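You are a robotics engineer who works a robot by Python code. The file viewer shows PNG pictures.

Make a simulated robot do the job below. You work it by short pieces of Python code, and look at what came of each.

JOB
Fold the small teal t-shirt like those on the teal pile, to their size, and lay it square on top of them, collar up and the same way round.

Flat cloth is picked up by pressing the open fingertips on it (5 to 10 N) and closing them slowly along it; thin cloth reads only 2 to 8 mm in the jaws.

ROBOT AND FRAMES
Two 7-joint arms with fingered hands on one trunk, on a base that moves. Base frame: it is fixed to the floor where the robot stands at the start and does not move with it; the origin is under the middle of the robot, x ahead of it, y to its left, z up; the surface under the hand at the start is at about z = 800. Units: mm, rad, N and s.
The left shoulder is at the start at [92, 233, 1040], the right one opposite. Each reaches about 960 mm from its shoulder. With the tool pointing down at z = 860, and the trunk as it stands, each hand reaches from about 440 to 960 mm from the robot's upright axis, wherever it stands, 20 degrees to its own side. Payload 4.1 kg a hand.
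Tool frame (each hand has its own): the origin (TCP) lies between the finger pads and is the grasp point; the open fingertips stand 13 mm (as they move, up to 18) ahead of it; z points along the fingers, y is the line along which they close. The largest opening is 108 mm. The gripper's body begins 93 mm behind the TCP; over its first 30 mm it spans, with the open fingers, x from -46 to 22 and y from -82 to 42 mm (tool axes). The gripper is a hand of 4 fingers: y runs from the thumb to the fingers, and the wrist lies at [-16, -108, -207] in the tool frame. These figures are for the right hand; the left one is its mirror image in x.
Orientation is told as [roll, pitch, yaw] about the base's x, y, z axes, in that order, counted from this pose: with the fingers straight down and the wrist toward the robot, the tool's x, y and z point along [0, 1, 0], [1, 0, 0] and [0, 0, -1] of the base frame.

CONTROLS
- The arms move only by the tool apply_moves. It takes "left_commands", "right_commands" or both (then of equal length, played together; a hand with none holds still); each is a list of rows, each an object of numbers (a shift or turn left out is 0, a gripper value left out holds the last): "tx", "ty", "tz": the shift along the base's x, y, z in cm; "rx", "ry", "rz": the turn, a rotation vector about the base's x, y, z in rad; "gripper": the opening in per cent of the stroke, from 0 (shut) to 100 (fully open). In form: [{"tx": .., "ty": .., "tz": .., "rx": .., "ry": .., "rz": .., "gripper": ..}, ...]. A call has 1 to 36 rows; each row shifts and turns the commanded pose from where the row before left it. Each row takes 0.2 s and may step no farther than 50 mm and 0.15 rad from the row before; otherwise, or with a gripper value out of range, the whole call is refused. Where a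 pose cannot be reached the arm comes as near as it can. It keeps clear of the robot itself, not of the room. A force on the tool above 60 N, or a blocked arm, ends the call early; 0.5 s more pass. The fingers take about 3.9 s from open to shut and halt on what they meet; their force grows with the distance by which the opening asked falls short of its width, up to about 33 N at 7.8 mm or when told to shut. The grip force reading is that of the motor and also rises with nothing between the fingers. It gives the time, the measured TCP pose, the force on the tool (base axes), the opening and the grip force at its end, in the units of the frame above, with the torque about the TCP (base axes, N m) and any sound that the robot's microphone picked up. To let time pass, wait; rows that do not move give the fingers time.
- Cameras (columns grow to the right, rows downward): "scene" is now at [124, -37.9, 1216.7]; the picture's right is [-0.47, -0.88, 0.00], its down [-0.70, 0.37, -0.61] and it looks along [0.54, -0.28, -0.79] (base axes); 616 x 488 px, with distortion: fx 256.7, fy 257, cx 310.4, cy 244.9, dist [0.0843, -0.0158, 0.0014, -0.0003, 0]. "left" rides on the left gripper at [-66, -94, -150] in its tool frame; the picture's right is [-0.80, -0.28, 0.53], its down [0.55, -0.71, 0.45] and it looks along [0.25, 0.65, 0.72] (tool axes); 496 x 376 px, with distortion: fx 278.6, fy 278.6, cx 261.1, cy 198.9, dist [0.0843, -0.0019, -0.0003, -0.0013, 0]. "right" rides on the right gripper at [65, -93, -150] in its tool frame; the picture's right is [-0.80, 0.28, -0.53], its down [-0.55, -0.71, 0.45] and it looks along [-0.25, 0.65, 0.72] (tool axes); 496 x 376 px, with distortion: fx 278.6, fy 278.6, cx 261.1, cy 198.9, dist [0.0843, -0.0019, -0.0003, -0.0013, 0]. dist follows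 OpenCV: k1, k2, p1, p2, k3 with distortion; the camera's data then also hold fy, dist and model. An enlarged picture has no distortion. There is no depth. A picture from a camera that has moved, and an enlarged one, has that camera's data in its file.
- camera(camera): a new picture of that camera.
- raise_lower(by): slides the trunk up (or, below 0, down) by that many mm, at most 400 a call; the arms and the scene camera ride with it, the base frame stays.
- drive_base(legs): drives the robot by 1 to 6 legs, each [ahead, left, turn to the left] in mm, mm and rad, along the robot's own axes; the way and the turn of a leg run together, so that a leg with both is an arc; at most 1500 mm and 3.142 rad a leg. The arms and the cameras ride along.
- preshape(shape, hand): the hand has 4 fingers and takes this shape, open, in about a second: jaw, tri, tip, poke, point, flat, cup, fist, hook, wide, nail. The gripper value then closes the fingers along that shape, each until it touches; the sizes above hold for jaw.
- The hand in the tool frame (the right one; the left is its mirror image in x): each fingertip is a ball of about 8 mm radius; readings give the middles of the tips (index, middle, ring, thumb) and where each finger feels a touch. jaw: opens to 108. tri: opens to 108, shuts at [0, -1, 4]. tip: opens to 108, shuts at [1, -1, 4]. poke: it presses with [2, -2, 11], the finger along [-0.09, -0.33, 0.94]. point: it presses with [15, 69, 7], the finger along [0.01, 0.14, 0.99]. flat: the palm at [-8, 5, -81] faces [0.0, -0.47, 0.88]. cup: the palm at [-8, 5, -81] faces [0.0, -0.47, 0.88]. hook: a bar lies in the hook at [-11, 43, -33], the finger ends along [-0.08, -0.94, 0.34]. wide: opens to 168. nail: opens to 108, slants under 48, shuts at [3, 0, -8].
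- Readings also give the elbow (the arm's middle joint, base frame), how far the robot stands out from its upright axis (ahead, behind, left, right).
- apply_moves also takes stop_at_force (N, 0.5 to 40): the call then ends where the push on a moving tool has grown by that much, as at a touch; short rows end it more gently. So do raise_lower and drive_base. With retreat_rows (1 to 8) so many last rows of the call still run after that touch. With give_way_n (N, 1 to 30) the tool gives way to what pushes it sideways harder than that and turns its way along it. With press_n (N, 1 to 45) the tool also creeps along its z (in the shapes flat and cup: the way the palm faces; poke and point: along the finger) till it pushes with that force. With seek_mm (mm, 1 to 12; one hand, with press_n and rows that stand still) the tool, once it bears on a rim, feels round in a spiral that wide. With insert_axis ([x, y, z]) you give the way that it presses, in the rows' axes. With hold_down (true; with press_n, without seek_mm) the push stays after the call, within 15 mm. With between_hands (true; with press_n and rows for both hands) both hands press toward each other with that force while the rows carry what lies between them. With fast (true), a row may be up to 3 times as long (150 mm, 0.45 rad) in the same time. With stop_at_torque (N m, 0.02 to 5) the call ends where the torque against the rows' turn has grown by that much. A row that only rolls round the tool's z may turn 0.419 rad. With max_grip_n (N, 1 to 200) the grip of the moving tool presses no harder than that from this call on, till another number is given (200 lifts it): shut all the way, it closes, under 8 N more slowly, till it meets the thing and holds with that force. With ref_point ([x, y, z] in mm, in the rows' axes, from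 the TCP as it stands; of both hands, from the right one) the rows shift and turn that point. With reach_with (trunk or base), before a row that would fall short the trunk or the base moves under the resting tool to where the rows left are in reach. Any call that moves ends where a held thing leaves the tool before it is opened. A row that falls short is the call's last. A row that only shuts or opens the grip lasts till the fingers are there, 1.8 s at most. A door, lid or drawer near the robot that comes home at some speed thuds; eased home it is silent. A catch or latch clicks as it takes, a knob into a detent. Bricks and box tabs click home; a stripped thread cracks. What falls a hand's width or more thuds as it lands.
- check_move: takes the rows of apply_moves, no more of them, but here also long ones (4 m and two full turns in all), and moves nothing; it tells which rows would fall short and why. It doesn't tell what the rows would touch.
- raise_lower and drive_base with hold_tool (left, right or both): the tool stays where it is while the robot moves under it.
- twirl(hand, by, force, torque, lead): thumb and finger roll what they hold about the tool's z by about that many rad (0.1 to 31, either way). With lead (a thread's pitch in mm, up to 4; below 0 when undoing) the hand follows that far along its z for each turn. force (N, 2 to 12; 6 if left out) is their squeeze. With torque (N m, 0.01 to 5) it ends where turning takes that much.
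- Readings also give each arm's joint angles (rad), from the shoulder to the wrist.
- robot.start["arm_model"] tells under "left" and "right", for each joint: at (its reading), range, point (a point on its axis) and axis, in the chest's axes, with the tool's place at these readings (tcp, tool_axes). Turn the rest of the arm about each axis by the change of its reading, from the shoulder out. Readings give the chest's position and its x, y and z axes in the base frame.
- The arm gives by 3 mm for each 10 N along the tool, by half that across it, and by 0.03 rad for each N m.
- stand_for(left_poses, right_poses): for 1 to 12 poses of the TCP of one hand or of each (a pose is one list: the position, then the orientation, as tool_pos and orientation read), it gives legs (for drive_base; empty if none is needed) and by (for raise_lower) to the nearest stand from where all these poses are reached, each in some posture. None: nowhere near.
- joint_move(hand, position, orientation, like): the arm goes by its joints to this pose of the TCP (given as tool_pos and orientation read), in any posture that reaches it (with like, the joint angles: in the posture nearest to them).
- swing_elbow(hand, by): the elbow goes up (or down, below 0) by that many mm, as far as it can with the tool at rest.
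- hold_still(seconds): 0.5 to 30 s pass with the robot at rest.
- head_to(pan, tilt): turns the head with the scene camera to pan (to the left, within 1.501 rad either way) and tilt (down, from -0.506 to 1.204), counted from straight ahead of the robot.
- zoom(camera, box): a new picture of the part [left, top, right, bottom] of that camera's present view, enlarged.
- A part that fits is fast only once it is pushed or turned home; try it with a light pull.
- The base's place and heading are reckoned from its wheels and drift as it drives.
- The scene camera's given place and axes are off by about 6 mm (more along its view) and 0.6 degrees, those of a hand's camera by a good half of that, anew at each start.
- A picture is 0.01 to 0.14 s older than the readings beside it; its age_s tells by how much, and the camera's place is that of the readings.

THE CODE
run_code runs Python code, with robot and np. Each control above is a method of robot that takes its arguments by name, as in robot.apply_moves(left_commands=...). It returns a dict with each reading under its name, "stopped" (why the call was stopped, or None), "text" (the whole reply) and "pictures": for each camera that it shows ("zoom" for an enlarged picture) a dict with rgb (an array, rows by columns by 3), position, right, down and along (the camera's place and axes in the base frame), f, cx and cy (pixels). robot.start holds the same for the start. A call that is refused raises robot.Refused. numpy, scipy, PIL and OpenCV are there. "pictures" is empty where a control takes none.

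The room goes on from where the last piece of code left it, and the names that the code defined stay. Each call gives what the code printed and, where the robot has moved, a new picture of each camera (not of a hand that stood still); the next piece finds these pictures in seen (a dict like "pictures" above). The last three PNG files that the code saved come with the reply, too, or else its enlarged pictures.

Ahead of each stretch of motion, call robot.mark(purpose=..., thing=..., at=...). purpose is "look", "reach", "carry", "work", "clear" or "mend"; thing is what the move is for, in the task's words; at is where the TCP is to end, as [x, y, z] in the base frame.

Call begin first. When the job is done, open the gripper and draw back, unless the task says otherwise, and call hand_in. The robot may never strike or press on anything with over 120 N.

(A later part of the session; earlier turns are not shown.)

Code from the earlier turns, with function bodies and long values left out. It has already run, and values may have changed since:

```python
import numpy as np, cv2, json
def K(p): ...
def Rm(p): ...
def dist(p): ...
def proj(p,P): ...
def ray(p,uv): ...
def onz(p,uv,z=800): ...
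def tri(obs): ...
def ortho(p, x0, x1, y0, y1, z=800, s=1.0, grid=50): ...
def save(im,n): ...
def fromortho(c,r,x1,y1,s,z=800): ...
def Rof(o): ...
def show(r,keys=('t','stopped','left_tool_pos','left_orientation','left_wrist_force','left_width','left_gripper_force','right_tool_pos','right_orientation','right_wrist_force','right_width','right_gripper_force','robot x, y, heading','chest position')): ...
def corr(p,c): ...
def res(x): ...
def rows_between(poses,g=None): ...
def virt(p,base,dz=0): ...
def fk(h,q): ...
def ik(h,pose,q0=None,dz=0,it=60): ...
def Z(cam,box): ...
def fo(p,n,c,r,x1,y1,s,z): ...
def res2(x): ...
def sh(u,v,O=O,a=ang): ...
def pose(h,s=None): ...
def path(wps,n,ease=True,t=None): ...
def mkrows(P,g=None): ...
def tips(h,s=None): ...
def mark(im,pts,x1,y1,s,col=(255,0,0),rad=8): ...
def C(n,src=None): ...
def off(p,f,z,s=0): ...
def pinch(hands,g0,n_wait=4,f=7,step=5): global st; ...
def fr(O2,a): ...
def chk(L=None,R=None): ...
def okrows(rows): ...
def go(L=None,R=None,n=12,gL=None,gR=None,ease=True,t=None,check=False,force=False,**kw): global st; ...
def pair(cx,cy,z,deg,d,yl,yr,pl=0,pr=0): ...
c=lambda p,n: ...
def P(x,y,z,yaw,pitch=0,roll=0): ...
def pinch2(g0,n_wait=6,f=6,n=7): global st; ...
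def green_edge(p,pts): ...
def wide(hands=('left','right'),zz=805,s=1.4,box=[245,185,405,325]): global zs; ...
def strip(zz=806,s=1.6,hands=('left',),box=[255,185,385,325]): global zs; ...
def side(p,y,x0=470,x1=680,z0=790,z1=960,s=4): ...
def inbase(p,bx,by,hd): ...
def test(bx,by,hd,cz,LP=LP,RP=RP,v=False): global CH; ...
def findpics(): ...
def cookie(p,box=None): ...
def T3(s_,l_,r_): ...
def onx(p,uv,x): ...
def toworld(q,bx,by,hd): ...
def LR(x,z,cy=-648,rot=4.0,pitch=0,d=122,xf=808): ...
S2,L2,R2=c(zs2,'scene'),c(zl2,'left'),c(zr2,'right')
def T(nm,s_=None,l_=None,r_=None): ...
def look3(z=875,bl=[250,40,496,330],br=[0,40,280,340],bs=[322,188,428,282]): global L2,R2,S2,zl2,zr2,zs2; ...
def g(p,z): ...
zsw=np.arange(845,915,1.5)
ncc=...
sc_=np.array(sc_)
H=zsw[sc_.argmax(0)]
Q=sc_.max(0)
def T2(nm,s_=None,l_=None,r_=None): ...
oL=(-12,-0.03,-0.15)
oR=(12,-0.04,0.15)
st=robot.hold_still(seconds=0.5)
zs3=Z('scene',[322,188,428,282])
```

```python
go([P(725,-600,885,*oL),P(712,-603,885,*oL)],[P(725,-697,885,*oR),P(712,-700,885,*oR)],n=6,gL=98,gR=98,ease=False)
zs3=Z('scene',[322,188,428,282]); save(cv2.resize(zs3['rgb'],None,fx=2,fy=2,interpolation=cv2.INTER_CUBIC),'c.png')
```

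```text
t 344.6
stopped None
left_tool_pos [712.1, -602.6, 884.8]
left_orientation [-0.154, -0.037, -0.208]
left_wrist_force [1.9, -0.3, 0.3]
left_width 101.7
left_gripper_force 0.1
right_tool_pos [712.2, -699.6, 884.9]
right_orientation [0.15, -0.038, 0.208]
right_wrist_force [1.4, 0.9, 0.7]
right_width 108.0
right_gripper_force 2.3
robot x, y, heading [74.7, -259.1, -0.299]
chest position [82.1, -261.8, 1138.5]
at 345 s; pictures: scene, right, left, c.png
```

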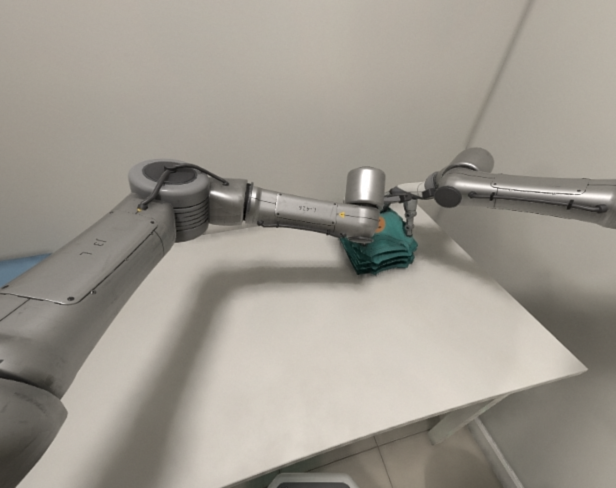

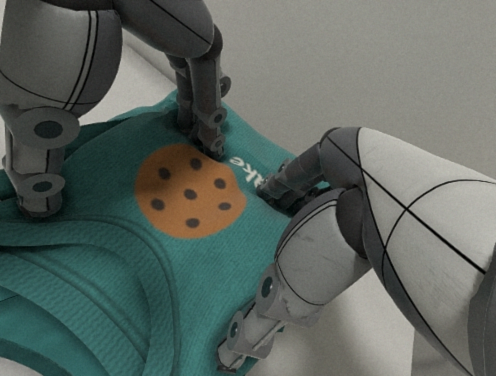

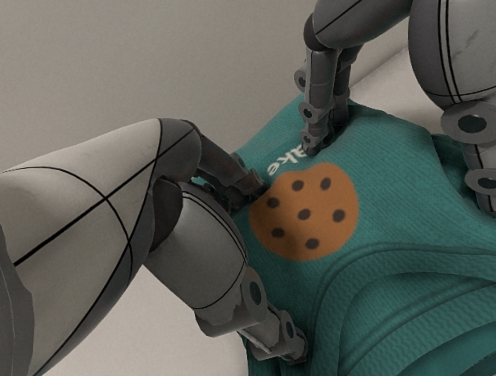

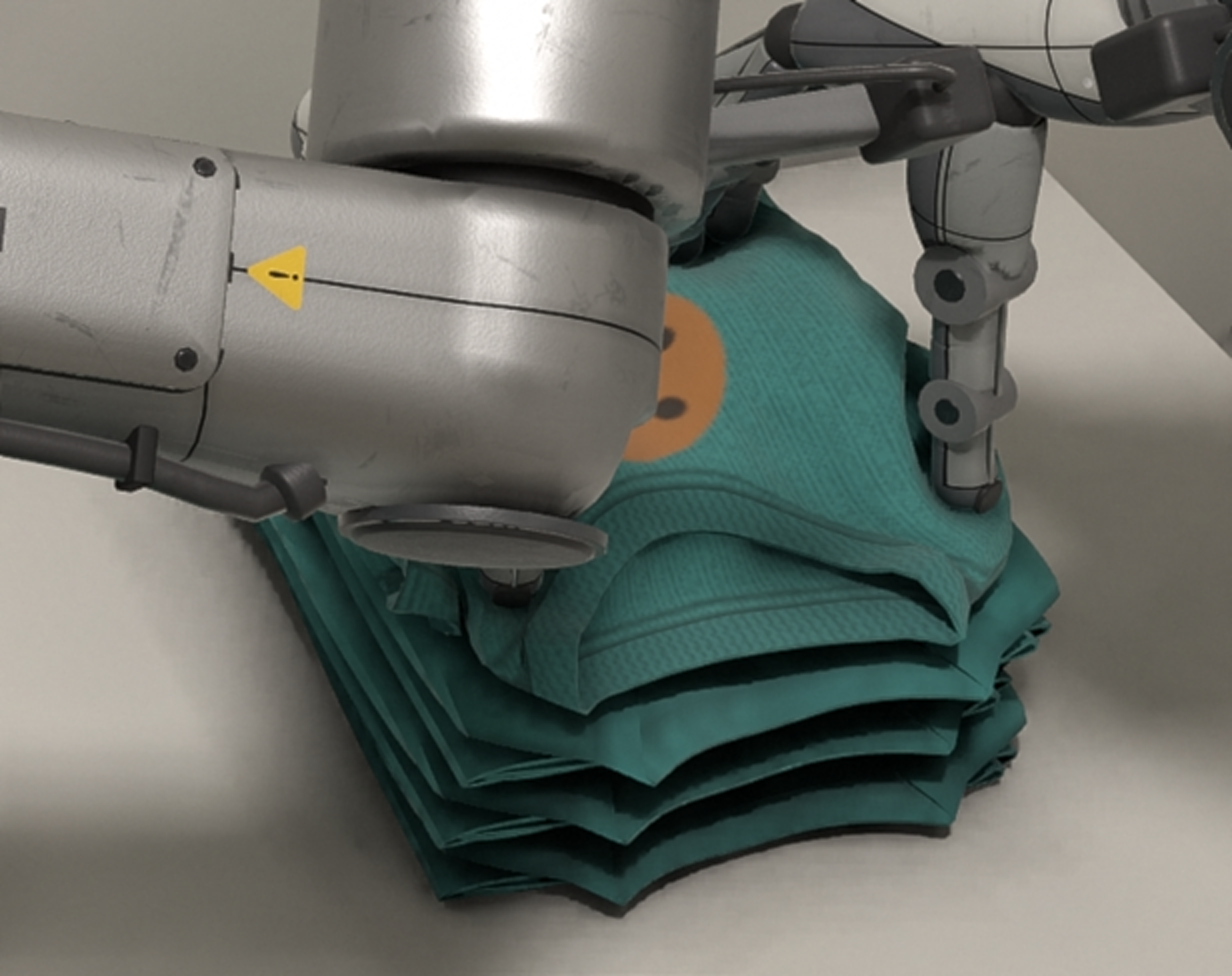

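```python
robot.mark(purpose='clear',thing='folded teal t-shirt on the pile',at=[570,-430,1020])
go([P(712,-603,915,*oL),P(675,-555,970,-22,-0.01,-0.08),P(570,-430,1020,-38,0,0)],[P(712,-700,915,*oR),P(670,-722,970,19,-0.01,0.08),P(560,-765,1020,28,0,0)],n=13,gL=98,gR=98)
look3(z=872,bl=[230,0,496,250],br=[50,30,320,290])
```

```text
t 348.4
stopped None
left_tool_pos [570.5, -430.5, 1019.5]
left_orientation [0.002, 0.004, -0.665]
left_wrist_force [-0.4, -3.2, 0.2]
left_width 104.7
left_gripper_force 0.1
right_tool_pos [559.4, -765.0, 1019.6]
right_orientation [0.007, -0.005, 0.489]
right_wrist_force [-0.3, 1.8, 1.0]
right_width 103.8
right_gripper_force 0.1
robot x, y, heading [74.7, -259.1, -0.299]
chest position [81.1, -261.2, 1139.7]
at 348 s; pictures: scene, right, left, c.png, b.png, a.png
```

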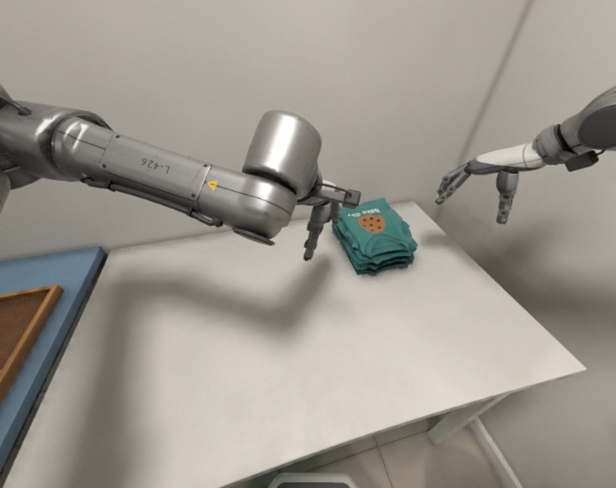

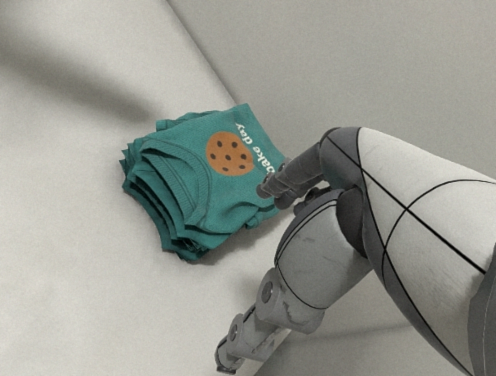

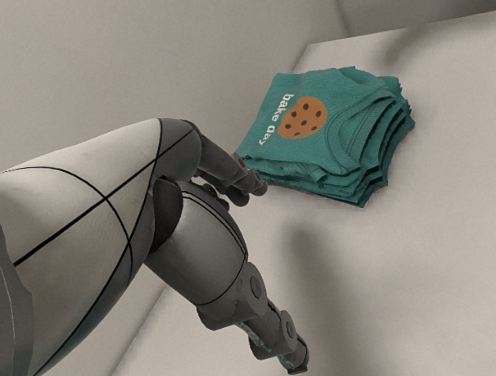

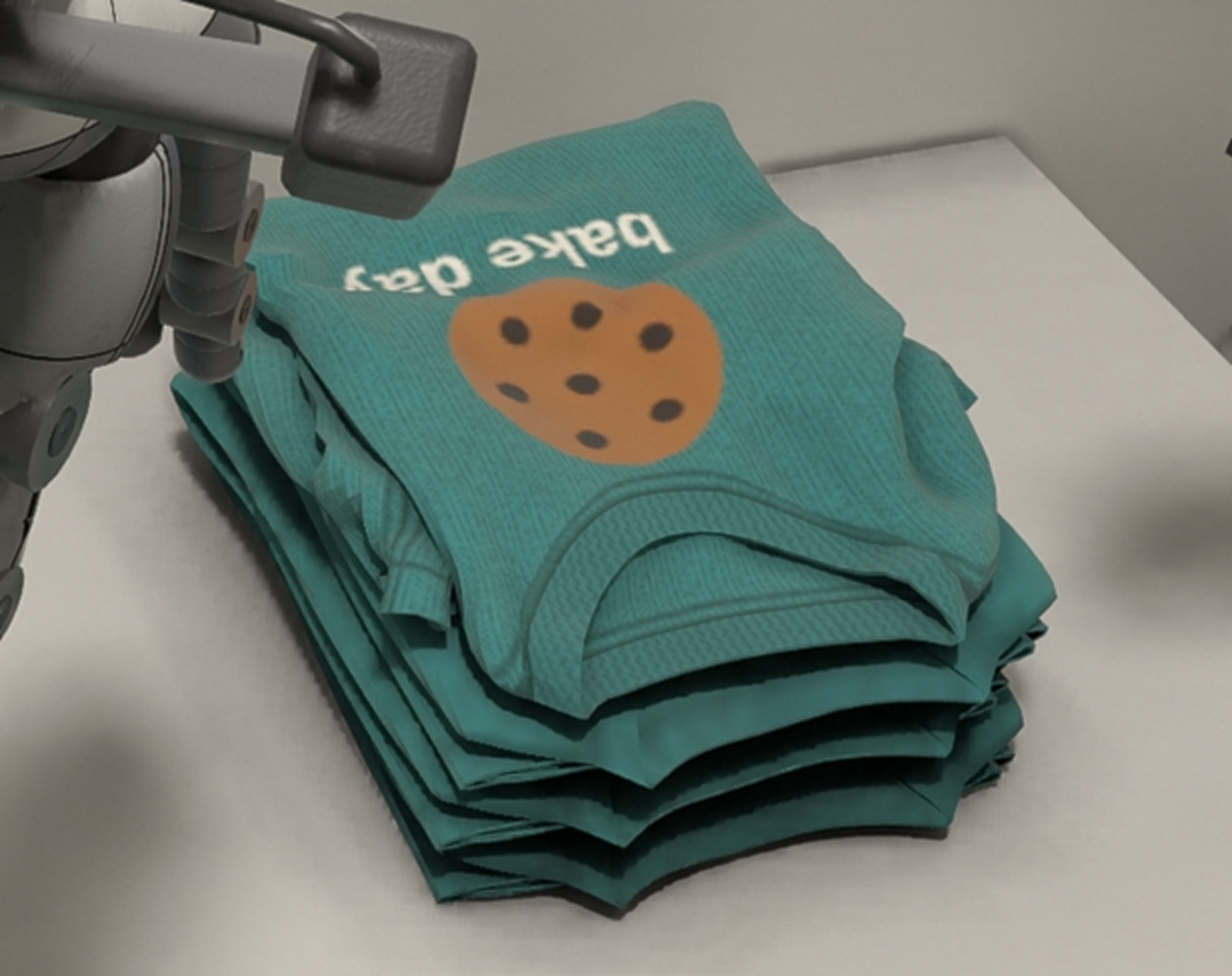

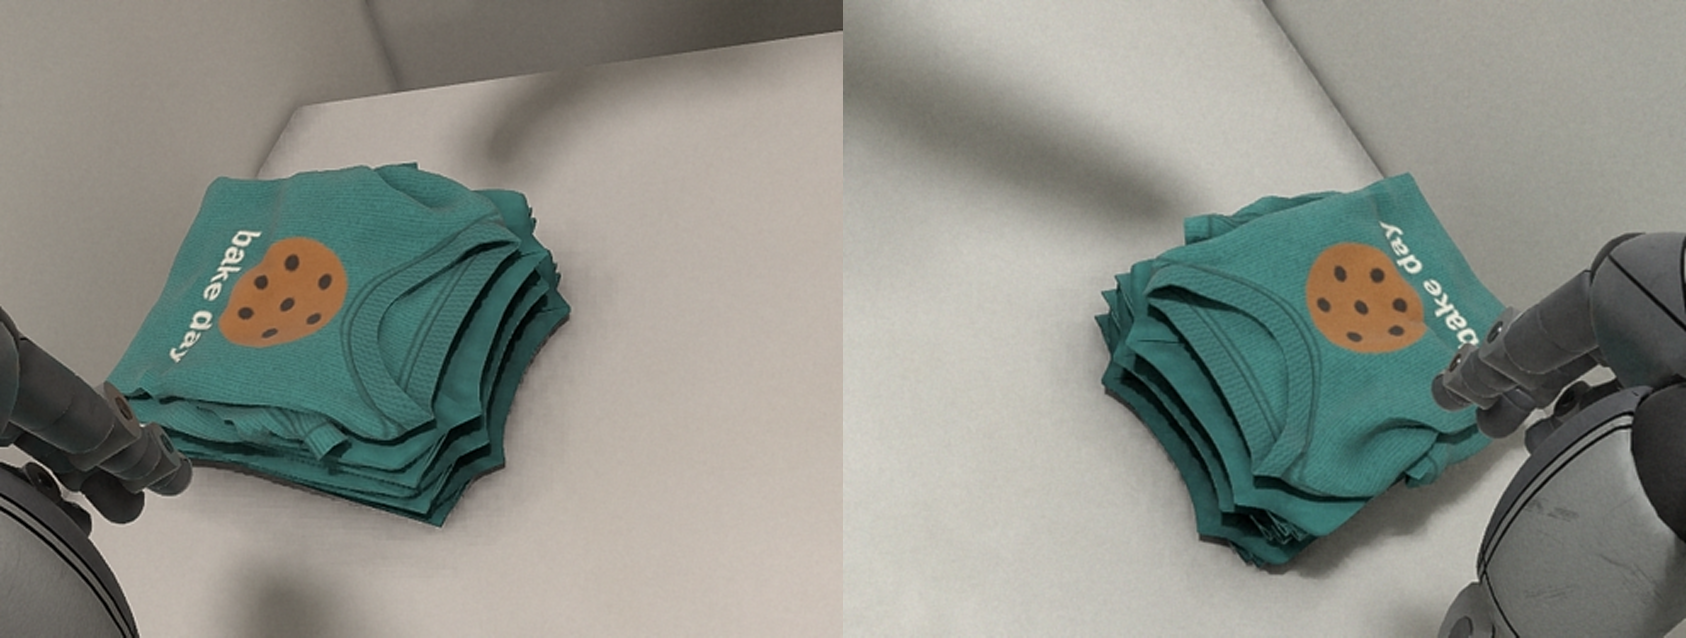

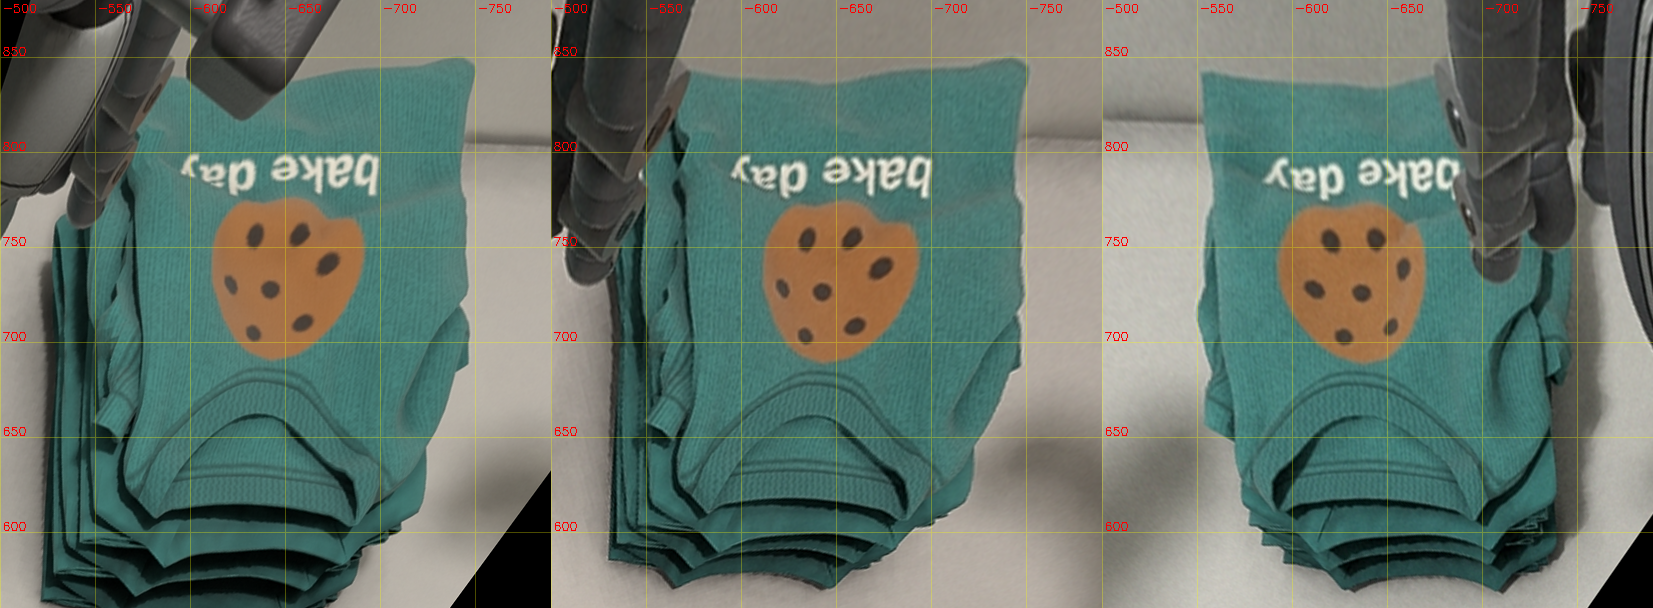

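```python
sc_=[]
for z in zsw:
    a_,b_,c_=g(S2,z),g(L2,z),g(R2,z)
    sc_.append(ncc(a_,b_)+ncc(a_,c_)+ncc(b_,c_))
sc_=np.array(sc_); H=zsw[sc_.argmax(0)]; Q=sc_.max(0)
print('     ',list(range(-560,-741,-20)))
for x in range(830,609,-20):
    print(x,[ (int(H[(850-x)*2,(-520-y)*2]) if Q[(850-x)*2,(-520-y)*2]>1.3 else 0) for y in range(-560,-741,-20)])
T2('chip c',(582,383),(287,304),(1361,307)); T2('fold R',(712,103),(217,178)); T2('fold L',None,(107,385),(1408,174)); T2('tipL',(586,717),(435,421),(1148,306)); T2('tipR',(958,644),(521,245),(1253,471))
T2('hemL',(383,610),(320,458),(1186,218)); T2('hemR',(976,400),(416,163),(1410,484)); T2('pile tipR',(988,701),(553,256),(1235,508)); T2('pile tipL',(651,787),(490,417),(1112,360)); T2('pile bottom L',(440,903),(442,525))
```

```text
[-560, -580, -600, -620, -640, -660, -680, -700, -720, -740]
830 [0, 0, 0, 0, 0, 0, 0, 0, 0, 879]
810 [0, 0, 0, 864, 861, 870, 861, 0, 0, 0]
790 [0, 0, 878, 878, 879, 881, 882, 0, 0, 0]
770 [861, 0, 878, 878, 879, 881, 882, 0, 0, 0]
750 [860, 854, 887, 885, 885, 885, 0, 0, 0, 884]
730 [860, 882, 888, 884, 878, 884, 891, 0, 0, 881]
710 [861, 882, 887, 879, 876, 879, 888, 0, 0, 884]
690 [884, 884, 0, 879, 878, 879, 882, 893, 893, 884]
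670 [0, 879, 878, 878, 878, 875, 870, 887, 0, 0]
650 [0, 873, 0, 873, 861, 867, 867, 870, 864, 863]
630 [848, 0, 858, 861, 860, 860, 858, 0, 0, 861]
610 [0, 0, 846, 846, 845, 845, 845, 0, 0, 0]
chip c [ 722. -639.  877.] 0.8
fold R [ 831. -738.  883.] 0.7
fold L [ 821. -563.  885.] 0.4
tipL [ 618. -590.  857.] 3.4
tipR [ 611. -693.  862.] 1.3
hemL [ 661. -551.  868.] 1.4
hemR [ 682. -741.  876.] 3.0
pile tipR [ 602. -702.  845.] 2.4
pile tipL [ 598. -603.  843.] 9.0
pile bottom L [ 617. -557.  799.] 1.1
at 348 s; pictures: none, as the robot has not moved
```

Request:
hand_in()

```text
Handed in.
```

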